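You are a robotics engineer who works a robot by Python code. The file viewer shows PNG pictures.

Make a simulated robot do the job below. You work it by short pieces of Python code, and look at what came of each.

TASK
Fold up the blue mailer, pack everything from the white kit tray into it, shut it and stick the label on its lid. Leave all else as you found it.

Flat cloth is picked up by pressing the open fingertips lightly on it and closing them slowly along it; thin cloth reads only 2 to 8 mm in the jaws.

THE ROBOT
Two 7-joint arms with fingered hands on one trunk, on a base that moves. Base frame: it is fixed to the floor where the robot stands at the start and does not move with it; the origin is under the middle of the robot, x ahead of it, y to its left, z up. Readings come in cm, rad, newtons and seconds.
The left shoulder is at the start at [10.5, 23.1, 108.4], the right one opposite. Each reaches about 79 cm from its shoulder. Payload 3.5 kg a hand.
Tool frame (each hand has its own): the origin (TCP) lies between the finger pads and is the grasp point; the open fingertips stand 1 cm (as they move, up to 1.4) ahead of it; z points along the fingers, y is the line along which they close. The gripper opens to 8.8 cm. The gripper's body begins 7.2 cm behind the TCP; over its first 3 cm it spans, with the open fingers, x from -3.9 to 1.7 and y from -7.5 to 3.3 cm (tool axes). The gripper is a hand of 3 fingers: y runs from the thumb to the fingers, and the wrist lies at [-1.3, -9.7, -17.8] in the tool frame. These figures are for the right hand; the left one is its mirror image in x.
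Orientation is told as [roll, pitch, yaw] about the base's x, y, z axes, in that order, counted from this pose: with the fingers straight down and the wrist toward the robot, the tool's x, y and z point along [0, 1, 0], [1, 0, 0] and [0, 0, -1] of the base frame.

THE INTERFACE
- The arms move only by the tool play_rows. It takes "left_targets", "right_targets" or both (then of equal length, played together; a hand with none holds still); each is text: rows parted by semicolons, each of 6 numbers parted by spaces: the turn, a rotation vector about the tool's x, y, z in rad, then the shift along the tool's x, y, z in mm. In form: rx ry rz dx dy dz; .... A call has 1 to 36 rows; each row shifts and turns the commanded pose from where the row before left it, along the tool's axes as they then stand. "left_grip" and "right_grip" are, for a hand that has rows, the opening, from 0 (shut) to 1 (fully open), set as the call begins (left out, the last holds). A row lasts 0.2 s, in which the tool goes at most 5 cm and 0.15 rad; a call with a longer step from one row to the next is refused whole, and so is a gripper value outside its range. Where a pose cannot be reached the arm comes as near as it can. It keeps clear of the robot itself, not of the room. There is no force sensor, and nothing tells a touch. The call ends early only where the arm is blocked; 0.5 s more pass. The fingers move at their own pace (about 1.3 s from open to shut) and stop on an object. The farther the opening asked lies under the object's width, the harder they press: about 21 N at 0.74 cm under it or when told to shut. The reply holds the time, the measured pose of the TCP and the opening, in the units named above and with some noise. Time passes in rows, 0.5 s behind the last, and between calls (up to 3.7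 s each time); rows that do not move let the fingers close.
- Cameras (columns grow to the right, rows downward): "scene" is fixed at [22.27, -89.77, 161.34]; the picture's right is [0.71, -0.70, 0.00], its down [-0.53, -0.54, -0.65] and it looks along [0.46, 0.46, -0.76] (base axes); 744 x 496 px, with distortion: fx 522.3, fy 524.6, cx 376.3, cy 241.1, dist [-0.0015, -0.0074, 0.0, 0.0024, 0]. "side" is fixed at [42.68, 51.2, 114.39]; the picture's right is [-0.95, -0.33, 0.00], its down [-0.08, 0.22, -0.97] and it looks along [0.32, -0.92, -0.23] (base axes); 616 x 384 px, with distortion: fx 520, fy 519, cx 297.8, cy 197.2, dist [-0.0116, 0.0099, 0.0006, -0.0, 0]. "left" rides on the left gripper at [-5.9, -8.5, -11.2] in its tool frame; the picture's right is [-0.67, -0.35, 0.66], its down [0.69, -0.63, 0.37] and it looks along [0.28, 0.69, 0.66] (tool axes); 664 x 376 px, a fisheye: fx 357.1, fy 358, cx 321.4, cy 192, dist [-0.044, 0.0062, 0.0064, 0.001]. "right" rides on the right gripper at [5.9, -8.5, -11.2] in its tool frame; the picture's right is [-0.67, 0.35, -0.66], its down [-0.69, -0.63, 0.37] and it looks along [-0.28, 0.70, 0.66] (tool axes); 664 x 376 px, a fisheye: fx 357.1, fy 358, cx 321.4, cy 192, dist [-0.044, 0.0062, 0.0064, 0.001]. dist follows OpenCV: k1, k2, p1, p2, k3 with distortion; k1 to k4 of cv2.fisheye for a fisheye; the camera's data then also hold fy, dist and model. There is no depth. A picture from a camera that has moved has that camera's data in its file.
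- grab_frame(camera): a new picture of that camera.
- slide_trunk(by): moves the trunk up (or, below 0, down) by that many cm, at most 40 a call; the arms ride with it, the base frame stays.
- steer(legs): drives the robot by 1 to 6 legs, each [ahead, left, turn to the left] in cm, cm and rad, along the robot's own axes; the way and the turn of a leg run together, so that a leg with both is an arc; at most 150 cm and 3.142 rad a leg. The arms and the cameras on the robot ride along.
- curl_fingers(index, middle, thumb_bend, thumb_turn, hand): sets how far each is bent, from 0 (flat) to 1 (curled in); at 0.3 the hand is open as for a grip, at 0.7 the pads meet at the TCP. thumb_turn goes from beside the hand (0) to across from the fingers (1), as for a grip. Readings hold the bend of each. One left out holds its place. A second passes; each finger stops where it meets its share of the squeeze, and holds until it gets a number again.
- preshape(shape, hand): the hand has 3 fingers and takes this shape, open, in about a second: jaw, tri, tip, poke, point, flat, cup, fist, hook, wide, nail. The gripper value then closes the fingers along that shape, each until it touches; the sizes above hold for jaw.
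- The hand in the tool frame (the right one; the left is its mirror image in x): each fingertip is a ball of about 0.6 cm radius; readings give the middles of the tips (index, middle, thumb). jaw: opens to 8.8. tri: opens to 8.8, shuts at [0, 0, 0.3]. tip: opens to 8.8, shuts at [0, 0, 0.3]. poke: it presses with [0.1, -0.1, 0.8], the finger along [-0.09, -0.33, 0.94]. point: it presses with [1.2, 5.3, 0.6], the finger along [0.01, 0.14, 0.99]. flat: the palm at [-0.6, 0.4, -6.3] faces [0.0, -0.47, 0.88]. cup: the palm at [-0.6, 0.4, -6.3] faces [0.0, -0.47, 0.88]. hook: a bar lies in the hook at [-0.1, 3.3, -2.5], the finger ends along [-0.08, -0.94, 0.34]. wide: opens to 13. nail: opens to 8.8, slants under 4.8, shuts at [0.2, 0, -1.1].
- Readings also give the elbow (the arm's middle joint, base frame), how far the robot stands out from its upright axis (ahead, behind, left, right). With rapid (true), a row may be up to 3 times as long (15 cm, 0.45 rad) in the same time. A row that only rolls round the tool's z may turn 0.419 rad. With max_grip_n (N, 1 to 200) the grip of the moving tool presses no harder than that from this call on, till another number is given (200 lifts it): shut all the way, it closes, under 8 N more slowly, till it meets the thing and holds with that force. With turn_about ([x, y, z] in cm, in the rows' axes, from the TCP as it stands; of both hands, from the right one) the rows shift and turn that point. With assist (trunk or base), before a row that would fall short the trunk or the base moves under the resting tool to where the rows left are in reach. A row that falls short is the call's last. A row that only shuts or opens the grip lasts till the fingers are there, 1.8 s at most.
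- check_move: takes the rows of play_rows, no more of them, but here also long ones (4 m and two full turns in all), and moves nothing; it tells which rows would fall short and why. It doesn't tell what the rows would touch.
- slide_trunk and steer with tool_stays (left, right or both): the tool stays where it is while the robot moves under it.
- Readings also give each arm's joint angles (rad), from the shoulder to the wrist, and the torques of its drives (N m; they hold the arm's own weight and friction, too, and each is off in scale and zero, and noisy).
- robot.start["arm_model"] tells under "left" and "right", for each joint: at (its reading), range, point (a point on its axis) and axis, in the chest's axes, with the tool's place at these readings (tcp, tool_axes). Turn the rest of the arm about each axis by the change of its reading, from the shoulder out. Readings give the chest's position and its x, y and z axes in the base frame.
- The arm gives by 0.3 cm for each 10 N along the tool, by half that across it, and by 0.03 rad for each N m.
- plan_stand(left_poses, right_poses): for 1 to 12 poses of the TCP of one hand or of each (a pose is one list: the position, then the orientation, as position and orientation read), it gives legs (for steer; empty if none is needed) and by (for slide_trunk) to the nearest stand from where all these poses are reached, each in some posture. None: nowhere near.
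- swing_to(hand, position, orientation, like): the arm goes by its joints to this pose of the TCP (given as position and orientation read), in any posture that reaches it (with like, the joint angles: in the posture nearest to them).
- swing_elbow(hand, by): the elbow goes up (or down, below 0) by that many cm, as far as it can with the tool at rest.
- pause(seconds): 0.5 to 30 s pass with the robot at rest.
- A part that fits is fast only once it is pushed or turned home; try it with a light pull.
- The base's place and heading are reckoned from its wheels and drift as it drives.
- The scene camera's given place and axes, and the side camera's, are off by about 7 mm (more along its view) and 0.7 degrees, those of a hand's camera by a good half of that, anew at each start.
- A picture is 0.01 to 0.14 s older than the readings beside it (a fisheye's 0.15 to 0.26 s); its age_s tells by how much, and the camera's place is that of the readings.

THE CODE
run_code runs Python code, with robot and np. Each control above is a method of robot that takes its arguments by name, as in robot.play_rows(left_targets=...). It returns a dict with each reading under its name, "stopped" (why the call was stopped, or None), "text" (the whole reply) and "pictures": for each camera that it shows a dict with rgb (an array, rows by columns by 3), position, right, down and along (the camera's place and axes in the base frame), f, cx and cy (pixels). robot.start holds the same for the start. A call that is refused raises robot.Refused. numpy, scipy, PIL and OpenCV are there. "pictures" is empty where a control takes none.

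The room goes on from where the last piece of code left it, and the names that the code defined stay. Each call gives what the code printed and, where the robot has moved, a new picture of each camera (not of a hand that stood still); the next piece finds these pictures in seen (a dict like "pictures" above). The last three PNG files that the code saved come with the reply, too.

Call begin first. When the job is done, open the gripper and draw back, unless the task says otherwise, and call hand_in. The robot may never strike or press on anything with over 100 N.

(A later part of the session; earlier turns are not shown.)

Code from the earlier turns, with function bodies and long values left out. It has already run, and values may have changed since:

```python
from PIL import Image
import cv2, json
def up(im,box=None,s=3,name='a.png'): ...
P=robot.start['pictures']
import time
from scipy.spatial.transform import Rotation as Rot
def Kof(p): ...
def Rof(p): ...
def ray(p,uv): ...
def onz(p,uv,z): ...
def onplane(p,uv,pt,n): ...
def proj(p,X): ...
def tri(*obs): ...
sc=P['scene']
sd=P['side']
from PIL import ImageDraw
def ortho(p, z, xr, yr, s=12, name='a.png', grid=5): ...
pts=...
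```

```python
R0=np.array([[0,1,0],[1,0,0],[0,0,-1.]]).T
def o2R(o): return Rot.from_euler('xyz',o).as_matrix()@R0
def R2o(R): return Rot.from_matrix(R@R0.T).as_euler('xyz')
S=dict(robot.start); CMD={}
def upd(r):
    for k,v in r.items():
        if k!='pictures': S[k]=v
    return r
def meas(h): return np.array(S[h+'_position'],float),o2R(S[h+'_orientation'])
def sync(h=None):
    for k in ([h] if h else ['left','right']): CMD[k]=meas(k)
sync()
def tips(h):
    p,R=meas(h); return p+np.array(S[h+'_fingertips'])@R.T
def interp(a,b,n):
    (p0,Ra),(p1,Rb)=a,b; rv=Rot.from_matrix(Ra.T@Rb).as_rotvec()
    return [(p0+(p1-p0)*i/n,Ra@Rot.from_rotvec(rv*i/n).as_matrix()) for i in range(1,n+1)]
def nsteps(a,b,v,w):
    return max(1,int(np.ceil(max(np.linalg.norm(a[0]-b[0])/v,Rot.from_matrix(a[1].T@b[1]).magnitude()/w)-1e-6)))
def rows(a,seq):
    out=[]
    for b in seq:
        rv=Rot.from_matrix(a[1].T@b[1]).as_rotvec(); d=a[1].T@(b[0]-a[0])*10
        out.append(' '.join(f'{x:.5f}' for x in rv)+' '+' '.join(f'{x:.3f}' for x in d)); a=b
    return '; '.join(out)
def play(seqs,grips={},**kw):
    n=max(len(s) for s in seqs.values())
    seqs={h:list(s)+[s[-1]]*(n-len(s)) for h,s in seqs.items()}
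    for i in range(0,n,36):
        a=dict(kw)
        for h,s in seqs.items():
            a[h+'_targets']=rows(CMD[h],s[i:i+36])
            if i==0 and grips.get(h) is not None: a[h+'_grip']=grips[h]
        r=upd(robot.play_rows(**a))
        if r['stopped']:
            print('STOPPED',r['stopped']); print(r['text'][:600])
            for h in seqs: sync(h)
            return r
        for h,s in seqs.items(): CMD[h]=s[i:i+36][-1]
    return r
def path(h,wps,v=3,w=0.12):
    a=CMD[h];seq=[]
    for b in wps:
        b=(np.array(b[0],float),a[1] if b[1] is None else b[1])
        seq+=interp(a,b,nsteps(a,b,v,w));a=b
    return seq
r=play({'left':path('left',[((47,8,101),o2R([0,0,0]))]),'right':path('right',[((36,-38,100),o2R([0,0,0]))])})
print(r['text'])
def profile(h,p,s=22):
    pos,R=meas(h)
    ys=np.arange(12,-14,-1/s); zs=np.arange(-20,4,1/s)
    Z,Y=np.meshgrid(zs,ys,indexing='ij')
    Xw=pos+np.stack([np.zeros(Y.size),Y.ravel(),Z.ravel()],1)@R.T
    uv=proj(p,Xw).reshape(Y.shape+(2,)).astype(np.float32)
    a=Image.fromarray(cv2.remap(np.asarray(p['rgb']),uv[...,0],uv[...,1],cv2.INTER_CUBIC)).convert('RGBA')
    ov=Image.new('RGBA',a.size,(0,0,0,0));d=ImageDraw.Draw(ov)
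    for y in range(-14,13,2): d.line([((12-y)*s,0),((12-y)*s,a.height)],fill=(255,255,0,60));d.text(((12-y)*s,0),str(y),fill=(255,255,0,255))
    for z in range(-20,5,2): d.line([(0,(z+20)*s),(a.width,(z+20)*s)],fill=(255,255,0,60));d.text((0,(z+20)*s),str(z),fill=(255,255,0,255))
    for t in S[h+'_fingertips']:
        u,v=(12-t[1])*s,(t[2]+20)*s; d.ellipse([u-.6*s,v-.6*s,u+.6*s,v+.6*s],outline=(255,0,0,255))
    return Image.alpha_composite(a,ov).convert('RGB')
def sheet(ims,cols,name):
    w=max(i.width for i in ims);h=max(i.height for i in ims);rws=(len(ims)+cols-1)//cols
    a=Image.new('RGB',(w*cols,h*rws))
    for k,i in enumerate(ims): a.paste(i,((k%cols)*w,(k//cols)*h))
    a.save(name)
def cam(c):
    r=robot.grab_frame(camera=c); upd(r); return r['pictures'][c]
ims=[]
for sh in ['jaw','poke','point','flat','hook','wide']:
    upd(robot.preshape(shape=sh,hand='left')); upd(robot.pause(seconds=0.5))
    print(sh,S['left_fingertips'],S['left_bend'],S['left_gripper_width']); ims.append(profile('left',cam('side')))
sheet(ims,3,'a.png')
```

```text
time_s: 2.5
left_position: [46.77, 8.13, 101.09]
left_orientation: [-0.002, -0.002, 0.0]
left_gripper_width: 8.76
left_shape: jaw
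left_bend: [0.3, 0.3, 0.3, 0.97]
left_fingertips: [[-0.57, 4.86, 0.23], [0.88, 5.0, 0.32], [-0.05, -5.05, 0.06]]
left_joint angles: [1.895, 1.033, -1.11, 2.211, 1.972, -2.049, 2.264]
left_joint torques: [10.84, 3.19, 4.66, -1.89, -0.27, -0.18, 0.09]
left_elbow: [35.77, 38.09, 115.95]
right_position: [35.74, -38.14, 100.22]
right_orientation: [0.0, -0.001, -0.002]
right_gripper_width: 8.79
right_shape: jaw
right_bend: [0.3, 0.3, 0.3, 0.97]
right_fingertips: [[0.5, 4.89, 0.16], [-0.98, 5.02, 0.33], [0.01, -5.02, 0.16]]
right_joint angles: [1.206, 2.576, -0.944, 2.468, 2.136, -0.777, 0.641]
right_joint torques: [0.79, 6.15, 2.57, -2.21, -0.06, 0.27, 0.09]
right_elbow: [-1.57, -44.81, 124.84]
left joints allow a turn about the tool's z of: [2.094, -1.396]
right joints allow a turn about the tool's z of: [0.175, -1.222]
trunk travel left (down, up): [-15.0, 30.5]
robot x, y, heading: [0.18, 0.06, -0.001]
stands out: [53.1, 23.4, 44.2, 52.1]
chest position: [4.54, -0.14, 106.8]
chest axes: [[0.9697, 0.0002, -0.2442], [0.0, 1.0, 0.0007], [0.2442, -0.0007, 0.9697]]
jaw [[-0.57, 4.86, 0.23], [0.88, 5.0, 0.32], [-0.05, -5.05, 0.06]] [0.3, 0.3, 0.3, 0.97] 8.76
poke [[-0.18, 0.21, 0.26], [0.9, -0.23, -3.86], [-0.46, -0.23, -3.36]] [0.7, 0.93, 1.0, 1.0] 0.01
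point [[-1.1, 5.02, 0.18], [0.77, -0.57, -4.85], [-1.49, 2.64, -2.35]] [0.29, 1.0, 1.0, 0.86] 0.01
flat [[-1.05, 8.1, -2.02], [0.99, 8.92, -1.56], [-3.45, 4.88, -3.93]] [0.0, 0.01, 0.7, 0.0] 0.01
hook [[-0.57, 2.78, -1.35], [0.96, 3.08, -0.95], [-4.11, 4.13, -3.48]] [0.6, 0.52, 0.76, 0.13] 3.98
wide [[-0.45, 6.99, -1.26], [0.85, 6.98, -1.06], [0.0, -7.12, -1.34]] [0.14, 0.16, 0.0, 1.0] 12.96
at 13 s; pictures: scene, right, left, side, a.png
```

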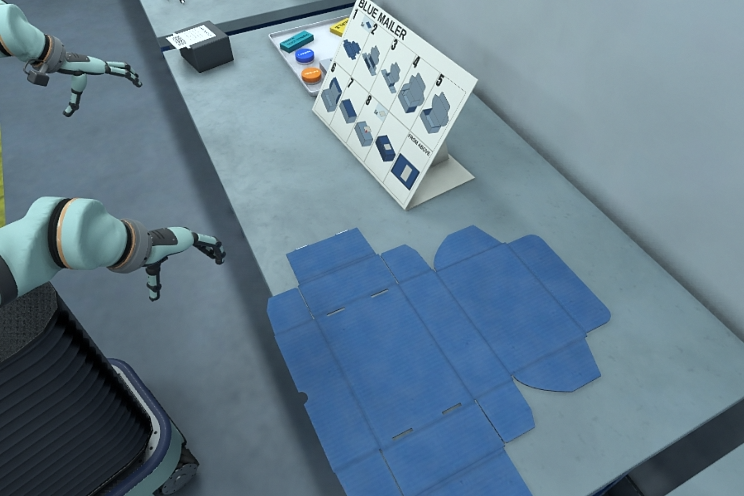

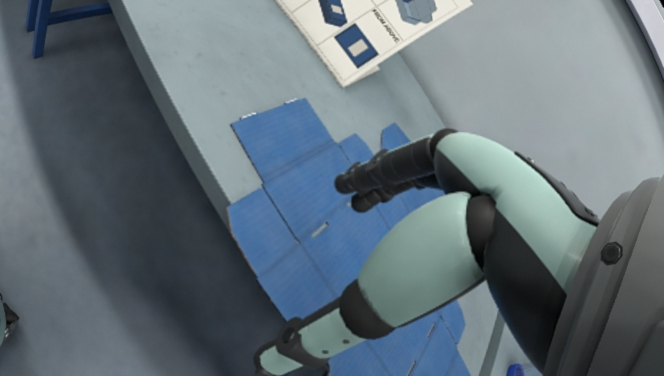

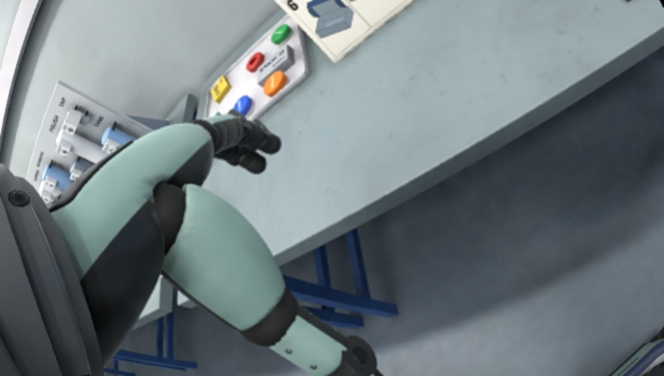

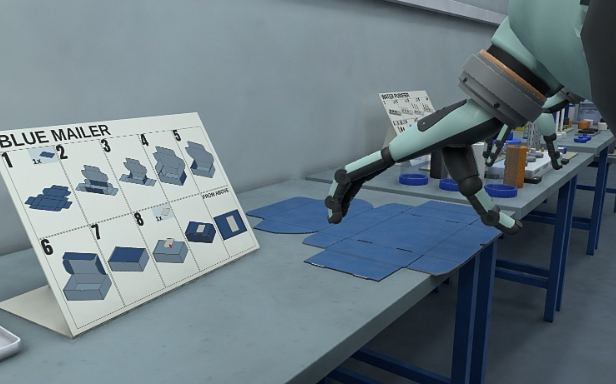

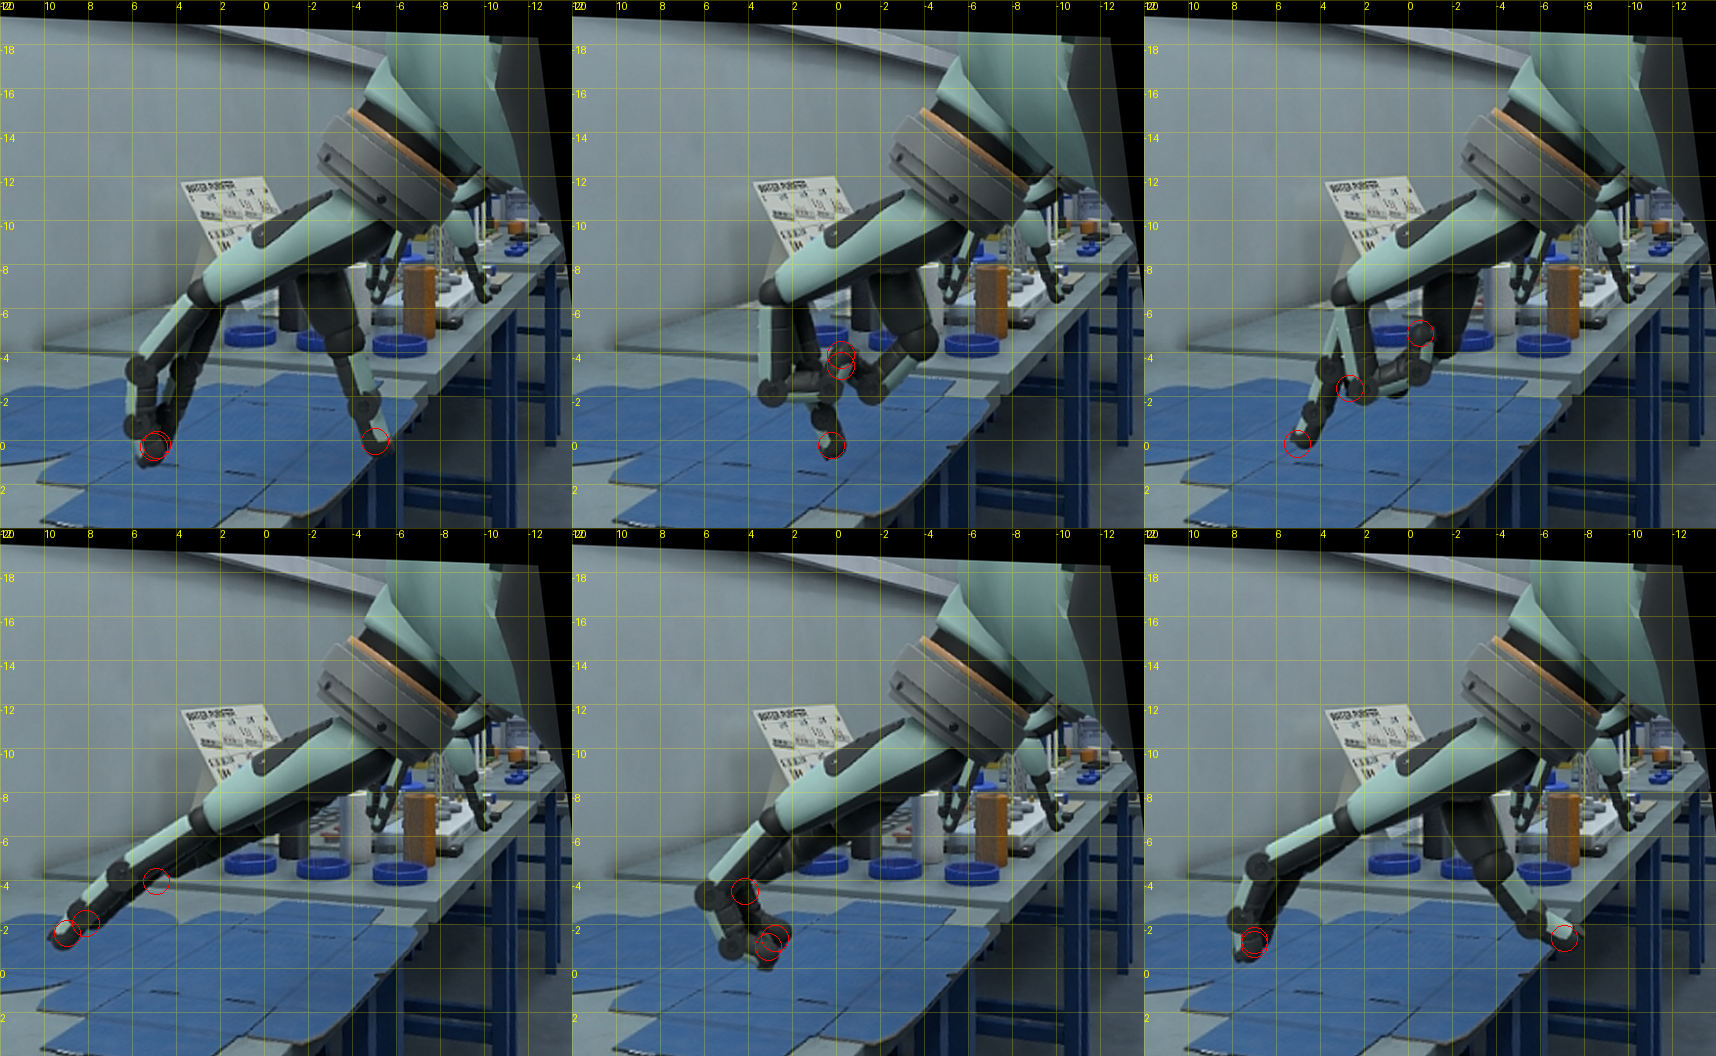

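```python
def grip(h,g,n=1,**kw):
    return play({h:[CMD[h]]*n},{h:g},**kw)
ims=[]
for sh,gs in [('nail',[0.5,0.25,0.0]),('jaw',[0.4,0.0]),('tip',[0.0])]:
    upd(robot.preshape(shape=sh,hand='left'))
    for g in gs:
        grip('left',g); upd(robot.pause(seconds=0.5))
        print(sh,g,S['left_fingertips'],S['left_bend'],S['left_gripper_width']); ims.append(profile('left',cam('side'),40).crop((120,360,800,920)))
sheet(ims,3,'a.png')
upd(robot.preshape(shape='jaw',hand='left'));
```

```text
nail 0.5 [[-0.02, 2.82, -0.95], [0.71, -0.35, -3.92], [-0.09, -2.85, -1.2]] [0.57, 0.93, 0.38, 1.0] 4.35
nail 0.25 [[-0.18, 1.66, -1.16], [0.71, -0.35, -3.92], [-0.29, -1.85, -1.08]] [0.71, 0.93, 0.5, 1.0] 2.24
nail 0.0 [[-0.44, 0.26, -1.1], [0.72, -0.29, -4.41], [-0.17, -0.59, -1.17]] [0.77, 0.97, 0.55, 1.0] 0.02
jaw 0.4 [[-0.52, 2.4, 0.23], [0.89, 2.37, 0.3], [0.06, -2.41, 0.17]] [0.54, 0.55, 0.55, 1.0] 3.5
jaw 0.0 [[-0.5, 0.0, 0.32], [1.02, 0.07, 0.24], [0.2, 0.09, 0.06]] [0.71, 0.71, 0.7, 1.0] 0.03
tip 0.0 [[-0.31, -0.21, 0.14], [0.69, -0.24, -4.33], [0.43, 0.02, 0.08]] [0.72, 0.95, 0.71, 1.0] 0.0
at 33 s; pictures: scene, left, side
```

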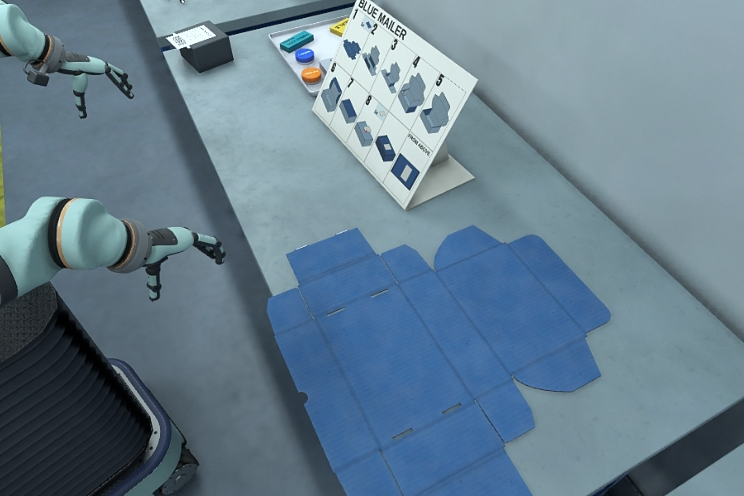

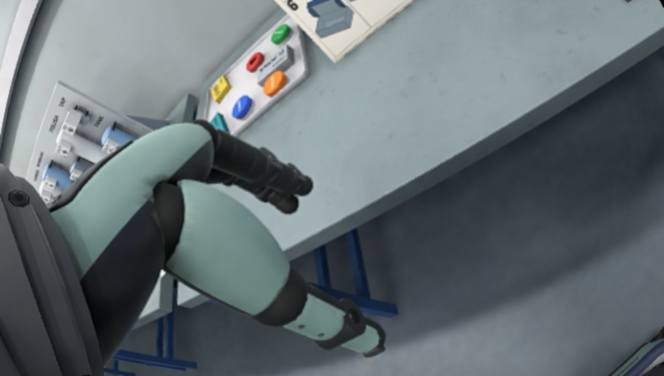

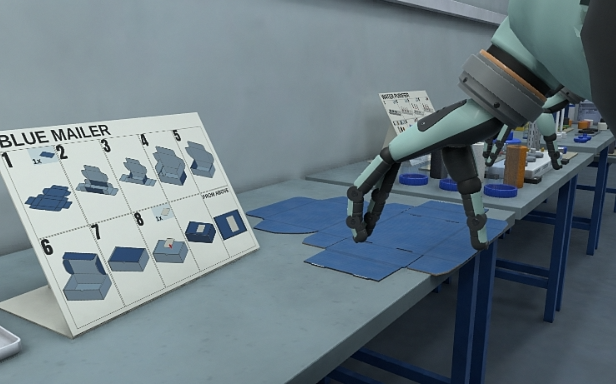

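View /workdir/runs/start0/a.png

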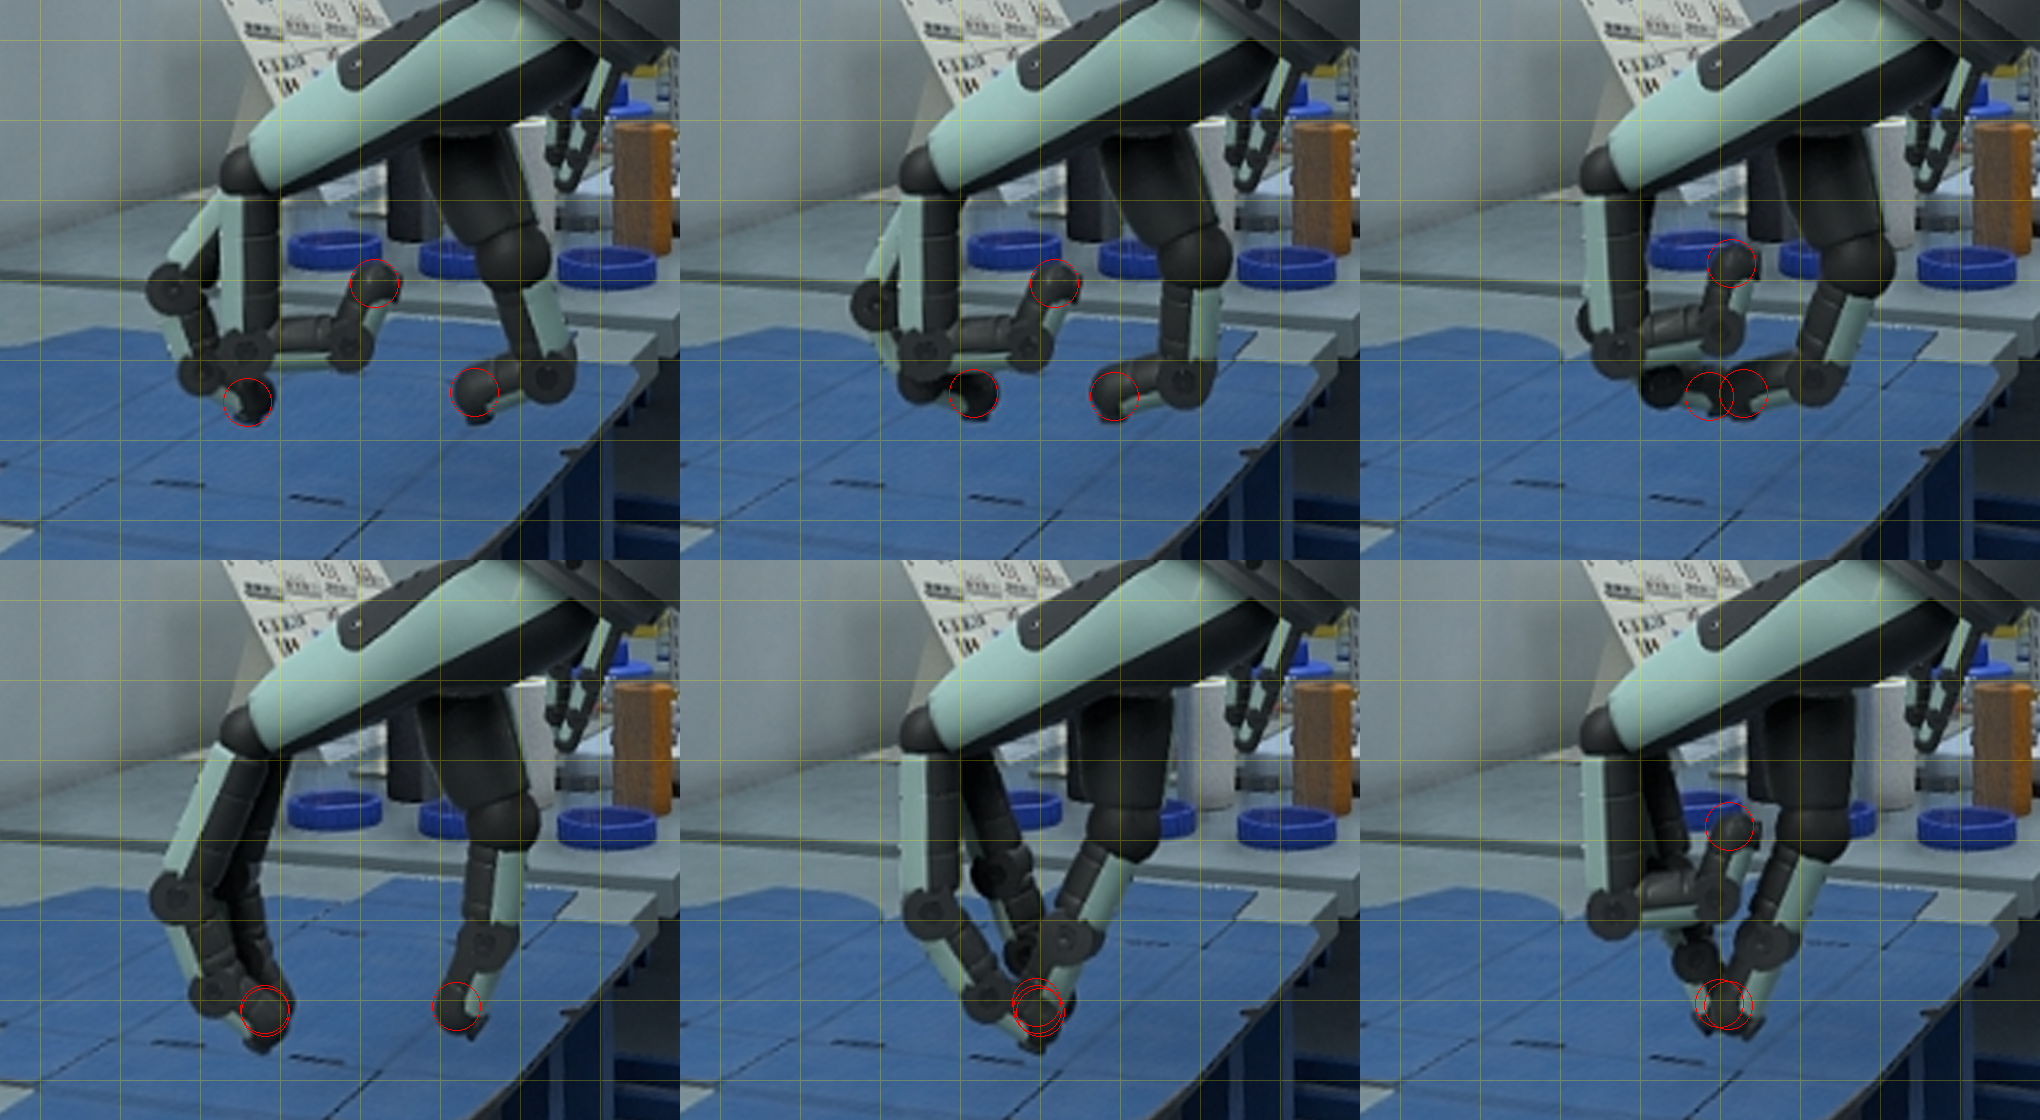

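```python
from scipy.optimize import least_squares
AM={h:{k:np.array(v,float) for k,v in m.items()} for h,m in robot.start['arm_model'].items()}
def rod(a,t):
    K=np.array([[0,-a[2],a[1]],[a[2],0,-a[0]],[-a[1],a[0],0]]); return np.eye(3)+np.sin(t)*K+(1-np.cos(t))*K@K
def fkc(h,q):
    m=AM[h];R=np.eye(3);t=np.zeros(3);pts=[];axs=[]
    for i in range(7):
        a=m['axis'][i]/np.linalg.norm(m['axis'][i]);p=m['point'][i]
        pts.append(R@p+t);axs.append(R@a)
        Ri=rod(a,q[i]-m['at'][i]); t=t+R@(p-Ri@p); R=R@Ri
    return R@m['tcp']+t,R@m['tool_axes'].T,np.array(pts),np.array(axs)
def chest(): return np.array(S['chest position'],float),np.array(S['chest axes'],float).T
def fk(h,q,ch=None):
    c,C=ch or chest();p,R,pts,axs=fkc(h,q);return c+C@p,C@R,c+pts@C.T,axs@C.T
def ik(h,pose,q0,ch=None,it=60):
    q=np.array(q0,float);lo,hi=AM[h]['range'].T;lo=lo+0.03;hi=hi-0.03
    for _ in range(it):
        p,R,pts,axs=fk(h,q,ch)
        e=np.r_[(pose[0]-p)/20,Rot.from_matrix(pose[1]@R.T).as_rotvec()]
        if np.linalg.norm(e)<2e-3: break
        J=np.vstack([np.cross(axs,p-pts).T/20,axs.T])
        for k in range(3):
            dq=J.T@np.linalg.solve(J@J.T+1e-3*np.eye(6),e)
            bad=((q<=lo+1e-6)&(dq<0))|((q>=hi-1e-6)&(dq>0))
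            if not bad.any(): break
            J[:,bad]=0
        dq*=min(1,0.4/(np.abs(dq).max()+1e-9)); q=np.clip(q+dq,lo,hi)
    return q,np.linalg.norm(e)
def margin(h,q): lo,hi=AM[h]['range'].T; return np.minimum(q-lo,hi-q).min()
for h in AM:
    p,R,pts,_=fk(h,S[h+'_joint angles']);print(p,S[h+'_position'],R2o(R));print(pts)
rng=np.random.default_rng(0)
def iks(h,pose,ch=None,n=25):
    lo,hi=AM[h]['range'].T;out=[]
    for _ in range(n):
        q,e=ik(h,pose,rng.uniform(lo,hi),ch)
        if e<5e-3: out.append(q)
    return sorted(out,key=lambda q:-margin(h,q))
t=time.time()
for pos in [(45,-15,83),(55,-15,83),(65,-15,83),(55,-30,83)]:
  for yaw in [-1.57,-0.8,0,0.8,1.57,2.4]:
    s=iks('right',(np.array(pos,float),o2R([0,0,yaw])),n=14)
    print(pos,yaw,len(s),(s[0],round(margin('right',s[0]),2),fk('right',s[0])[2][3]) if s else None)
print(time.time()-t)
print(onz(sc,(195,462),10),onz(sc,(180,430),30),onz(sc,(125,363),30))
```

```text
[ 46.36   8.2  101.47] [46.79, 8.11, 101.07] [-0. -0. -0.]
[[  8.08  17.3  105.96]
 [ 10.52  23.27 107.94]
 [ 17.62  28.4  110.12]
 [ 35.65  38.05 115.99]
 [ 37.79  28.86 117.73]
 [ 36.59   9.51 119.21]
 [ 39.91   9.5  114.83]]
[ 35.42 -38.04 100.57] [35.76, -38.14, 100.21] [-0. -0. -0.]
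[[  8.08 -17.3  105.98]
 [ 10.19 -23.67 106.72]
 [  5.85 -29.61 111.95]
 [ -1.75 -44.68 124.92]
 [  7.79 -44.38 123.93]
 [ 25.7  -39.29 118.33]
 [ 29.02 -39.29 113.95]]
(45, -15, 83) -1.57 2 (array([ 2.37,  0.53, -2.31,  1.91, -1.63,  1.48, -0.59]), np.float64(0.26), array([ 36.76, -21.74, 123.3 ]))
(45, -15, 83) -0.8 3 (array([ 2.07,  0.84, -1.96,  2.22, -2.5 ,  1.81, -1.06]), np.float64(0.29), array([ 37.8 , -32.28, 117.51]))
(45, -15, 83) 0 5 (array([ 0.85,  0.85, -0.66,  2.38,  1.34, -2.24,  1.99]), np.float64(0.14), array([ 28.  , -42.11,  90.54]))
(45, -15, 83) 0.8 12 (array([ 0.59,  0.59, -0.18,  2.26,  1.54, -2.03,  0.72]), np.float64(0.26), array([ 22.69, -38.38,  83.09]))
(45, -15, 83) 1.57 6 (array([ 0.91,  1.05, -0.61,  1.99,  2.07, -1.49, -0.22]), np.float64(0.53), array([ 27.55, -45.93,  95.78]))
(45, -15, 83) 2.4 5 (array([ 1.18,  0.92, -0.83,  1.69, -1.88,  2.  ,  1.05]), np.float64(0.83), array([ 33.19, -41.22,  97.9 ]))
(55, -15, 83) -1.57 4 (array([ 1.61,  0.65, -1.33,  1.47,  2.45, -2.79, -2.37]), np.float64(0.07), array([ 39.82, -30.2 , 104.38]))
(55, -15, 83) -0.8 7 (array([ 0.84, -0.09, -0.11,  1.81,  0.51, -2.69,  1.94]), np.float64(0.18), array([ 27.09, -17.57,  82.31]))
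(55, -15, 83) 0 5 (array([ 0.9 ,  0.65, -0.5 ,  1.99,  1.17, -2.08,  1.57]), np.float64(0.52), array([ 30.11, -37.28,  88.4 ]))
(55, -15, 83) 0.8 9 (array([ 0.99,  0.95, -0.64,  1.86,  1.53, -1.38,  0.51]), np.float64(0.65), array([ 29.91, -43.43,  95.05]))
(55, -15, 83) 1.57 7 (array([ 1.32,  1.03, -1.03,  1.53,  2.29, -1.32, -0.57]), np.float64(0.57), array([ 33.58, -42.31, 102.06]))
(55, -15, 83) 2.4 9 (array([ 1.6 ,  0.81, -1.37,  1.11, -1.51,  1.89,  0.7 ]), np.float64(0.97), array([ 38.47, -34.8 , 105.52]))
(65, -15, 83) -1.57 7 (array([ 2.03,  0.29, -2.33,  0.76, -1.67,  1.79, -1.44]), np.float64(0.23), array([ 40.  , -17.45, 111.53]))
(65, -15, 83) -0.8 5 (array([ 1.13,  0.16, -0.24,  1.33,  0.66, -2.37,  1.99]), np.float64(0.49), array([ 34.66, -22.15,  89.02]))
(65, -15, 83) 0 7 (array([ 1.45,  0.89, -1.18,  1.55,  1.26, -1.38,  1.49]), np.float64(0.96), array([ 36.64, -38.01, 102.92]))
(65, -15, 83) 0.8 7 (array([ 1.69,  0.99, -1.6 ,  1.37,  2.  , -0.72,  0.04]), np.float64(0.87), array([ 36.6 , -38.64, 109.1 ]))
(65, -15, 83) 1.57 9 (array([ 1.4 ,  0.63, -0.73,  0.81, -1.98,  1.72,  1.37]), np.float64(0.77), array([ 38.48, -31.99,  99.7 ]))
(65, -15, 83) 2.4 0 None
(55, -30, 83) -1.57 8 (array([ 1.  , -0.15,  0.43,  1.64, -0.05, -2.59,  2.03]), np.float64(0.25), array([ 29.99, -16.01,  85.16]))
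(55, -30, 83) -0.8 6 (array([ 1.09,  1.14, -0.85,  1.95,  1.47, -2.16,  2.47]), np.float64(0.54), array([ 29.19, -46.2 ,  99.93]))
(55, -30, 83) 0 10 (array([ 0.69,  0.21,  0.34,  1.98,  0.99, -2.27,  0.74]), np.float64(0.53), array([ 25.03, -28.56,  80.6 ]))
(55, -30, 83) 0.8 6 (array([ 0.85,  1.32, -0.6 ,  1.74, -1.86,  1.12,  2.53]), np.float64(0.47), array([ 23.31, -50.38, 101.14]))
(55, -30, 83) 1.57 9 (array([ 0.97,  1.06, -0.47,  1.36, -1.93,  1.84,  1.34]), np.float64(0.93), array([ 28.42, -45.83,  97.13]))
(55, -30, 83) 2.4 7 (array([ 1.81,  1.  , -2.01,  1.  , -1.11,  1.89,  0.22]), np.float64(0.56), array([ 36.44, -38.54, 111.33]))
10.762696266174316
[ 19.73 -19.76  10.  ] [ 21.6  -19.55  30.  ] [20.54  7.54 30.  ]
at 33 s; pictures: none, as the robot has not moved
```

```python
r=upd(robot.slide_trunk(by=15)); print(r['stopped'])
r=upd(robot.steer(legs=[[0,0,-0.311],[0,-41.3,0],[19,0,0]])); sync()
print(r['text'])
```

```text
None
time_s: 40.9
left_position: [53.34, -50.56, 116.04]
left_orientation: [-0.001, 0.001, -0.302]
left_gripper_width: 8.34
left_shape: jaw
left_bend: [0.3, 0.3, 0.33, 0.97]
left_fingertips: [[-0.51, 4.9, 0.21], [0.86, 4.96, 0.31], [0.04, -4.96, 0.04]]
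left_joint angles: [1.883, 0.993, -1.412, 2.025, 1.789, -1.66, 1.997]
left_joint torques: [11.95, 4.26, 5.17, -2.0, -0.21, -0.16, 0.12]
left_elbow: [45.33, -17.33, 135.97]
right_position: [29.32, -91.16, 115.19]
right_orientation: [0.001, 0.002, -0.3]
right_gripper_width: 8.79
right_shape: jaw
right_bend: [0.3, 0.3, 0.3, 0.97]
right_fingertips: [[0.5, 4.89, 0.16], [-0.98, 5.02, 0.33], [0.01, -5.02, 0.16]]
right_joint angles: [0.649, 2.36, -0.616, 2.328, 1.981, -0.719, 0.801]
right_joint torques: [2.87, 10.09, 3.06, -2.33, 0.0, 0.22, -0.02]
right_elbow: [-7.89, -88.7, 141.87]
trunk travel left (down, up): [-30.0, 15.5]
robot x, y, heading: [5.91, -44.32, -0.298]
stands out: [53.4, 26.3, 43.4, 54.3]
chest position: [5.39, -44.33, 122.42]
chest axes: [[0.9535, -0.2937, -0.0681], [0.2945, 0.9557, 0.001], [0.0648, -0.021, 0.9977]]
at 41 s; pictures: scene, right, left, side
```

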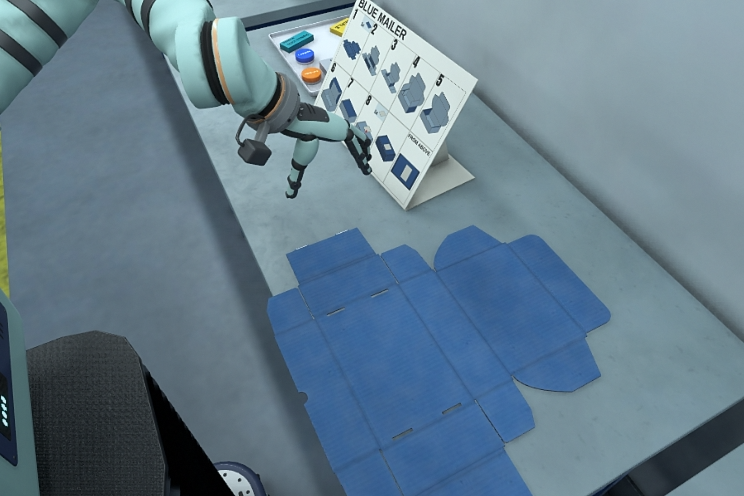

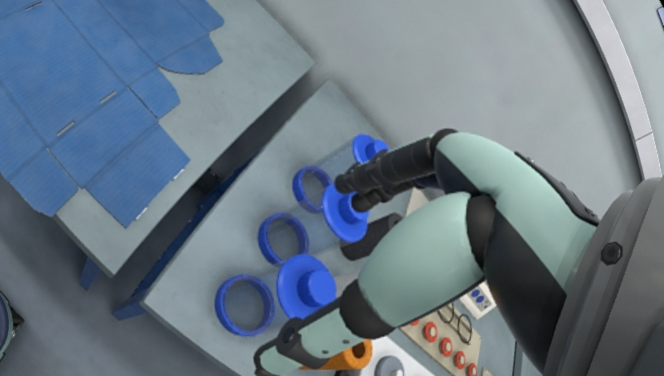

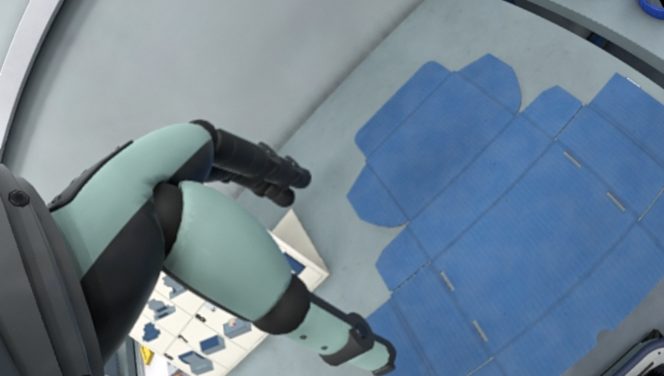

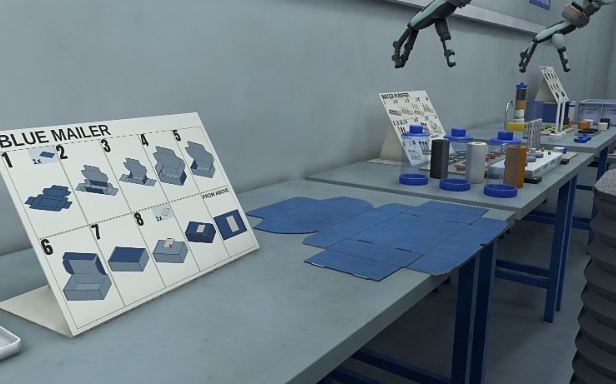

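```python
TO=np.array([54.2,-60.7,0.]);TPSI=-0.311;TR=Rot.from_euler('z',TPSI).as_matrix()
def toT(p): return (np.array(p,float)-TO)@TR
def frT(p): return np.array(p,float)@TR.T+TO
def meas(h): return toT(S[h+'_position']),TR.T@o2R(S[h+'_orientation'])
def chest(): return toT(S['chest position']),TR.T@np.array(S['chest axes'],float).T
def picT(p):
    q=dict(p);q['position']=toT(p['position'])
    for k in('right','down','along'): q[k]=np.array(p[k])@TR
    return q
def camraw(c):
    r=robot.grab_frame(camera=c); upd(r); q=picT(r['pictures'][c]); q['name']=c
    q['hands']={h:meas(h) for h in AM}; q['tips']={h:tips(h) for h in AM}; return q
cam=camraw
sync()
def O(roll=0,pitch=0,yaw=0): return o2R(np.radians([roll,pitch,yaw]))
def st():
    for h in AM:
        p,R=meas(h);print(h,p,np.degrees(R2o(R)).round(1),'err',p-CMD[h][0],'w',S[h+'_gripper_width'],'q',np.array(S[h+'_joint angles']),'elb',toT(S[h+'_elbow']))
def mv(left=None,right=None,v=3,w=0.12,gl=None,gr=None,**kw):
    seqs={}
    for h,x in(('left',left),('right',right)):
        if x is None: continue
        if isinstance(x,tuple): x=[x]
        seqs[h]=path(h,x,v,w)
    return play(seqs,{'left':gl,'right':gr},**kw)
st()
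views=[]
L=[((0,20,112),O(0,0,0)),((-2,22,100),O(0,0,-30)),((2,24,104),O(0,15,-60)),((-5,16,98),O(0,10,10))]
Rr=[((0,-20,112),O(0,0,0)),((-2,-22,100),O(0,0,30)),((2,-24,104),O(0,15,60)),((-5,-16,98),O(0,10,-10))]
for a,b in zip(L,Rr):
    r=mv(a,b); upd(robot.pause(seconds=0.6)); st()
    views.append({c:cam(c) for c in['left','right','scene','side']})
sheet([Image.fromarray(v[c]['rgb']) for v in views for c in('left','right')],2,'v.png')
```

```text
left [ -3.92   9.39 116.04] [-0.1  0.1  0.5] err [0. 0. 0.] w 8.34 q [ 1.88  0.99 -1.41  2.02  1.79 -1.66  2.  ] elb [-21.72  38.58 135.97]
right [-14.37 -36.61 115.19] [0.1 0.1 0.6] err [0. 0. 0.] w 8.79 q [ 0.65  2.36 -0.62  2.33  1.98 -0.72  0.8 ] elb [-50.54 -45.66 141.87]
left [  0.03  20.14 112.09] [-0.1  0.   0.1] err [0.03 0.14 0.09] w 8.34 q [ 1.65  1.23 -1.37  1.99  1.62 -1.45  1.64] elb [-25.69  45.27 131.54]
right [ -0.39 -20.02 111.95] [ 0.  -0.2  0.1] err [-0.39 -0.02 -0.05] w 8.79 q [-0.94  2.56  1.06  1.88  1.69 -0.98  1.48] elb [-29.99 -40.07 139.24]
left [ -1.86  21.85 100.05] [  0.2  -0.5 -29.8] err [ 0.14 -0.15  0.05] w 8.34 q [ 1.28  1.3  -1.35  2.    1.38 -0.89  0.88] elb [-28.43  48.78 124.99]
right [ -2.27 -22.14  99.82] [-0.1  0.  29.7] err [-0.27 -0.14 -0.18] w 8.79 q [-1.15  2.56  0.85  1.86  1.48 -0.32  0.79] elb [-28.59 -41.55 135.37]
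left [ -1.31  22.51 100.7 ] [  0.8   2.7 -35.9] err [-3.31 -1.49 -3.3 ] w 8.34 q [ 1.33  1.29 -1.36  1.91  1.59 -0.9   0.62] elb [-27.63  48.31 125.67]
right [ -1.72 -22.46 100.33] [-0.5  1.6 33.5] err [-3.72  1.54 -3.67] w 8.79 q [-1.17  2.55  0.9   1.8   1.78 -0.38  0.44] elb [-28.72 -41.55 134.83]
left [ -1.57  21.42 100.25] [ -0.2   2.2 -29.9] err [3.43 5.42 2.25] w 8.34 q [ 1.33  1.27 -1.37  1.95  1.47 -0.93  0.85] elb [-27.3   47.59 125.37]
right [ -1.93 -22.17 100.28] [-0.6  1.7 32. ] err [ 3.07 -6.17  2.28] w 8.79 q [-1.14  2.56  0.87  1.82  1.72 -0.36  0.54] elb [-28.24 -41.54 135.42]
at 50 s; pictures: scene, right, left, side, v.png
```

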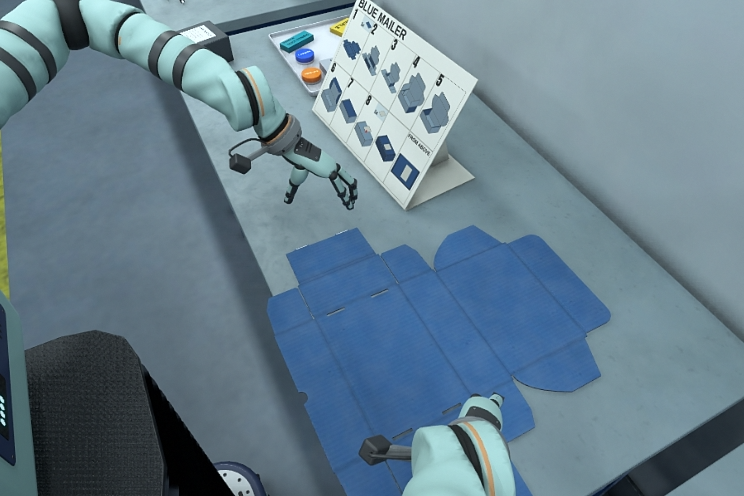

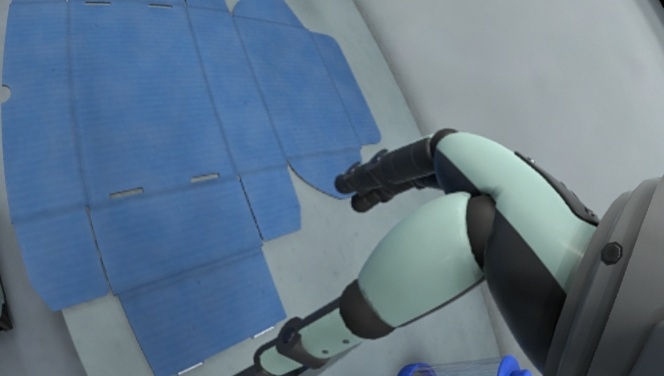

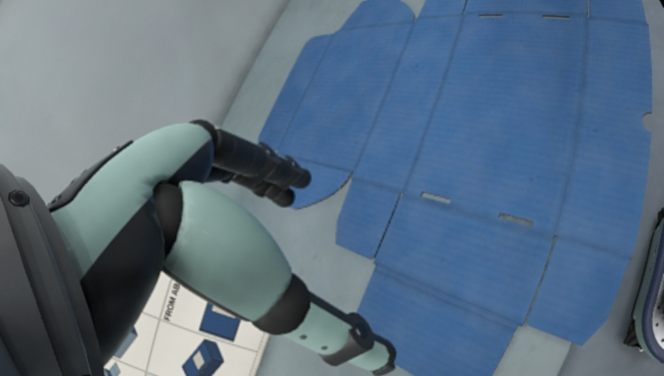

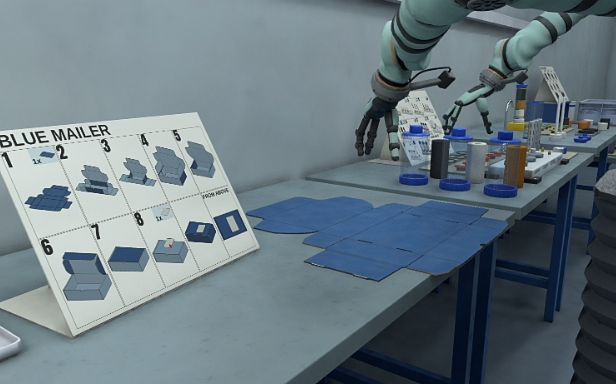

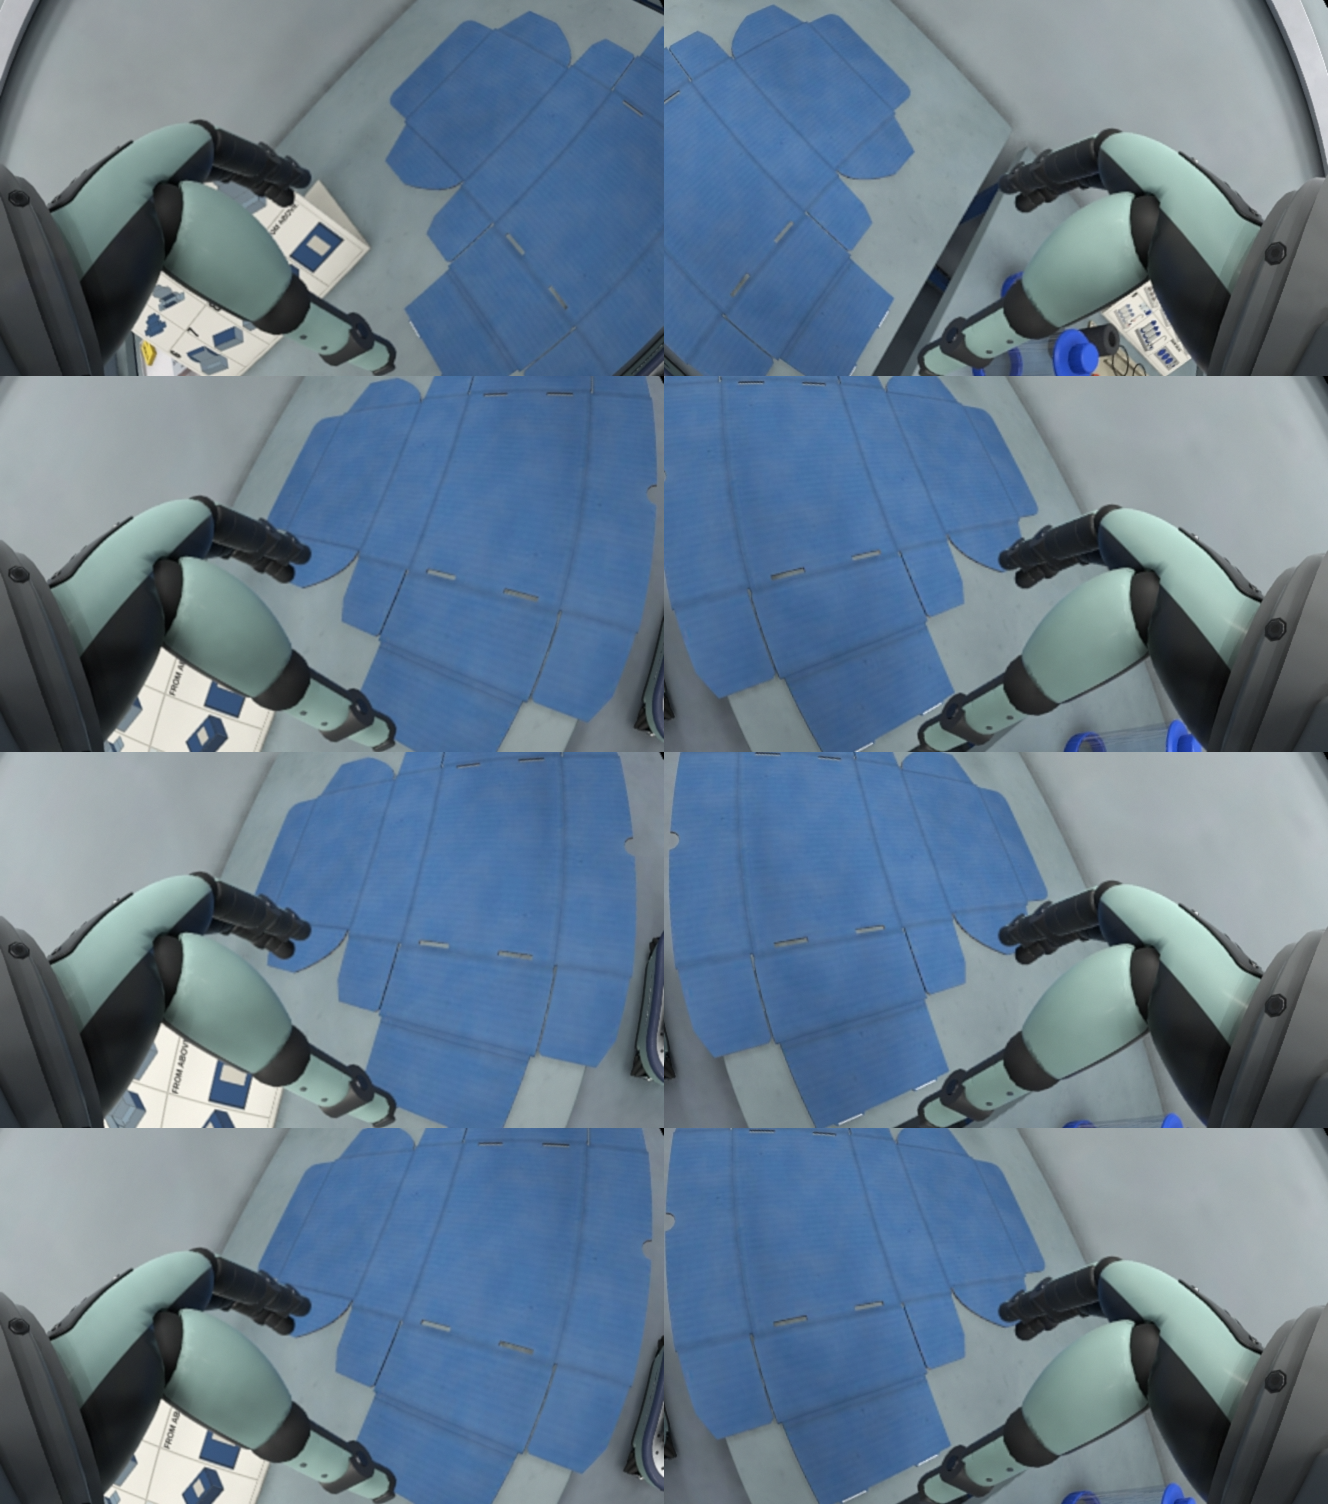

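```python
print(r.keys()); print(r['text'])
sync()
seq=path('left',[((2,24,104),O(0,15,-60))])
c=robot.check_move(left_targets=rows(CMD['left'],seq)); print(c.keys()); print(c['text'])
```

```text
dict_keys(['stopped', 'text', 'time_s', 'left_position', 'left_orientation', 'left_gripper_width', 'left_shape', 'left_bend', 'left_fingertips', 'left_joint angles', 'left_joint torques', 'left_elbow', 'right_position', 'right_orientation', 'right_gripper_width', 'right_shape', 'right_bend', 'right_fingertips', 'right_joint angles', 'right_joint torques', 'right_elbow', 'right hand out of reach, approached as far as the arm can', "left joints allow a turn about the tool's z of", "right joints allow a turn about the tool's z of", 'trunk travel left (down, up)', 'robot x, y, heading', 'stands out', 'chest position', 'chest axes', 'pictures'])
time_s: 49.2
left_position: [59.28, -39.81, 100.29]
left_orientation: [-0.004, 0.038, -0.832]
left_gripper_width: 8.34
left_shape: jaw
left_bend: [0.3, 0.3, 0.33, 0.97]
left_fingertips: [[-0.51, 4.9, 0.21], [0.86, 4.96, 0.31], [0.04, -4.96, 0.04]]
left_joint angles: [1.33, 1.269, -1.374, 1.953, 1.468, -0.932, 0.853]
left_joint torques: [11.3, 5.91, 5.57, -0.15, -0.07, 0.2, 0.07]
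left_elbow: [42.62, -6.58, 125.23]
right_position: [45.57, -81.22, 100.28]
right_orientation: [-0.01, 0.03, 0.247]
right_gripper_width: 8.79
right_shape: jaw
right_bend: [0.3, 0.3, 0.3, 0.97]
right_fingertips: [[0.5, 4.89, 0.16], [-0.98, 5.02, 0.33], [0.01, -5.02, 0.16]]
right_joint angles: [-1.143, 2.56, 0.871, 1.819, 1.719, -0.365, 0.538]
right_joint torques: [8.32, -2.06, 3.33, -1.09, 0.03, 0.25, 0.1]
right_elbow: [14.6, -91.6, 135.42]
right hand out of reach, approached as far as the arm can: row 1 (row 1: joint 1, 2 at its end (1 is at the shoulder); short by 0.9 cm and 0.087 rad)
left joints allow a turn about the tool's z of: [1.92, -1.571]
right joints allow a turn about the tool's z of: [0.0, 0.0]
trunk travel left (down, up): [-30.0, 15.5]
robot x, y, heading: [5.89, -44.31, -0.298]
stands out: [56.1, 26.3, 54.1, 50.2]
chest position: [5.32, -44.07, 122.35]
chest axes: [[0.9535, -0.2939, -0.0676], [0.2945, 0.9556, 0.0], [0.0646, -0.0199, 0.9977]]
dict_keys(['stopped', 'text', 'every row is in reach', 'left fingertips at the last pose, as now bent (base frame)', 'pictures'])
every row is in reach
left fingertips at the last pose, as now bent (base frame): [[64.1, -43.1, 102.6], [65.4, -42.8, 102.5], [62.5, -33.7, 105.3]]
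at 50 s; pictures: scene, side
```

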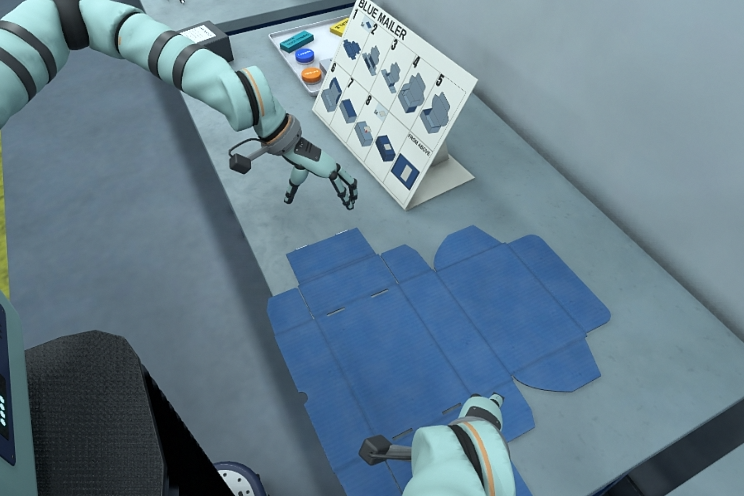

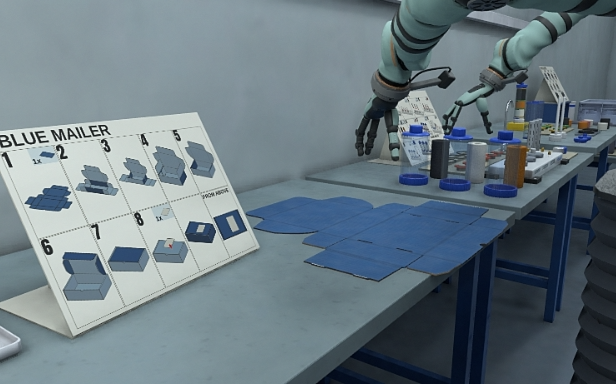

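```python
KNOWN={'stopped','text','time_s','pictures','trunk travel left (down, up)','robot x, y, heading','stands out','chest position','chest axes'}
def odd(r): return {k:v for k,v in r.items() if k not in KNOWN and not k.startswith(('left_','right_')) and 'joints allow' not in k and 'fingertips at the last' not in k and k!='every row is in reach'}
class Short(Exception): pass
def chk(seqs):
    a={}
    n=max(len(s) for s in seqs.values())
    for h,s in seqs.items():
        s=list(s)+[s[-1]]*(n-len(s))
        k=int(np.ceil(n/36)); s2=s[k-1::k]
        if (n%k): s2=s2+[s[-1]]
        a[h+'_targets']=rows(CMD[h],s2[-36:] if len(s2)>36 else s2)
    c=robot.check_move(**a)
    return ('every row is in reach' in c),c['text']
def play(seqs,grips={},check=True,**kw):
    n=max(len(s) for s in seqs.values())
    seqs={h:list(s)+[s[-1]]*(n-len(s)) for h,s in seqs.items()}
    if check and n>1:
        ok,t=chk(seqs)
        if not ok: raise Short('check: '+t[:900])
    for i in range(0,n,36):
        a=dict(kw)
        for h,s in seqs.items():
            a[h+'_targets']=rows(CMD[h],s[i:i+36])
            if i==0 and grips.get(h) is not None: a[h+'_grip']=grips[h]
        r=upd(robot.play_rows(**a)); o=odd(r)
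        if r['stopped'] or any('reach' in k for k in o):
            for h in seqs: sync(h)
            raise Short(str(r['stopped'])+str(o))
        if o: print('NOTE',o)
        for h,s in seqs.items(): CMD[h]=s[i:i+36][-1]
    return r
def swing(h,pose,like=None):
    a=dict(hand=h,position=[float(x) for x in frT(pose[0])],orientation=[float(x) for x in R2o(TR@pose[1])])
    if like is not None: a['like']=[float(x) for x in like]
    r=upd(robot.swing_to(**a)); 
    if r['stopped'] or odd(r): print('swing',r['stopped'],odd(r)); sync(h)
    else: CMD[h]=(np.array(pose[0],float),pose[1])
    return r
def wait(s=0.6): return upd(robot.pause(seconds=s))
mv(right=((-4,-22,108),None))
swing('right',((-2,-22,108),O(0,0,30)),like=[1.33,1.27,-1.37,1.95,1.47,-0.93,0.85]); st()
views=views[:2]
for a,b in list(zip(L,Rr))[2:]:
    r=mv(a,b); wait(); st()
    views.append({c:cam(c) for c in['left','right','scene','side']})
sheet([Image.fromarray(v[c]['rgb']) for v in views[2:] for c in('left','right')],2,'v.png')
```

```text
left [ -1.6   21.4  100.12] [ -0.2   2.2 -29.9] err [-0.04 -0.02 -0.13] w 8.34 q [ 1.33  1.27 -1.38  1.96  1.46 -0.93  0.86] elb [-27.15  47.75 125.38]
right [ -2.01 -22.04 108.04] [ 0.1  0.1 29.9] err [-0.01 -0.04  0.04] w 8.79 q [ 1.4   1.45 -1.28  2.03  1.69 -1.    0.76] elb [-30.16 -48.17 129.08]
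left [  2.03  24.3  103.92] [ -0.2  15.2 -60. ] err [ 0.03  0.3  -0.08] w 8.34 q [ 1.45  1.12 -1.32  1.5   2.19 -1.33 -0.04] elb [-23.49  44.42 126.08]
right [  1.88 -23.92 104.03] [ 0.2 15.1 60. ] err [-0.12  0.08  0.03] w 8.79 q [ 1.4   1.18 -1.28  1.53  2.19 -1.35 -0.05] elb [-24.04 -43.67 125.95]
left [-4.96 16.16 97.98] [-0.1 10.4 10.4] err [ 0.04  0.16 -0.02] w 8.34 q [ 1.59  1.01 -1.65  2.03  1.46 -1.42  2.09] elb [-21.26  41.41 127.68]
right [ -4.93 -15.96  98.02] [ 0.2  9.7 -9.9] err [0.07 0.04 0.02] w 8.79 q [ 1.51  1.09 -1.58  2.07  1.44 -1.46  2.06] elb [-22.07 -41.34 126.85]
at 61 s; pictures: scene, right, left, side, v.png
```

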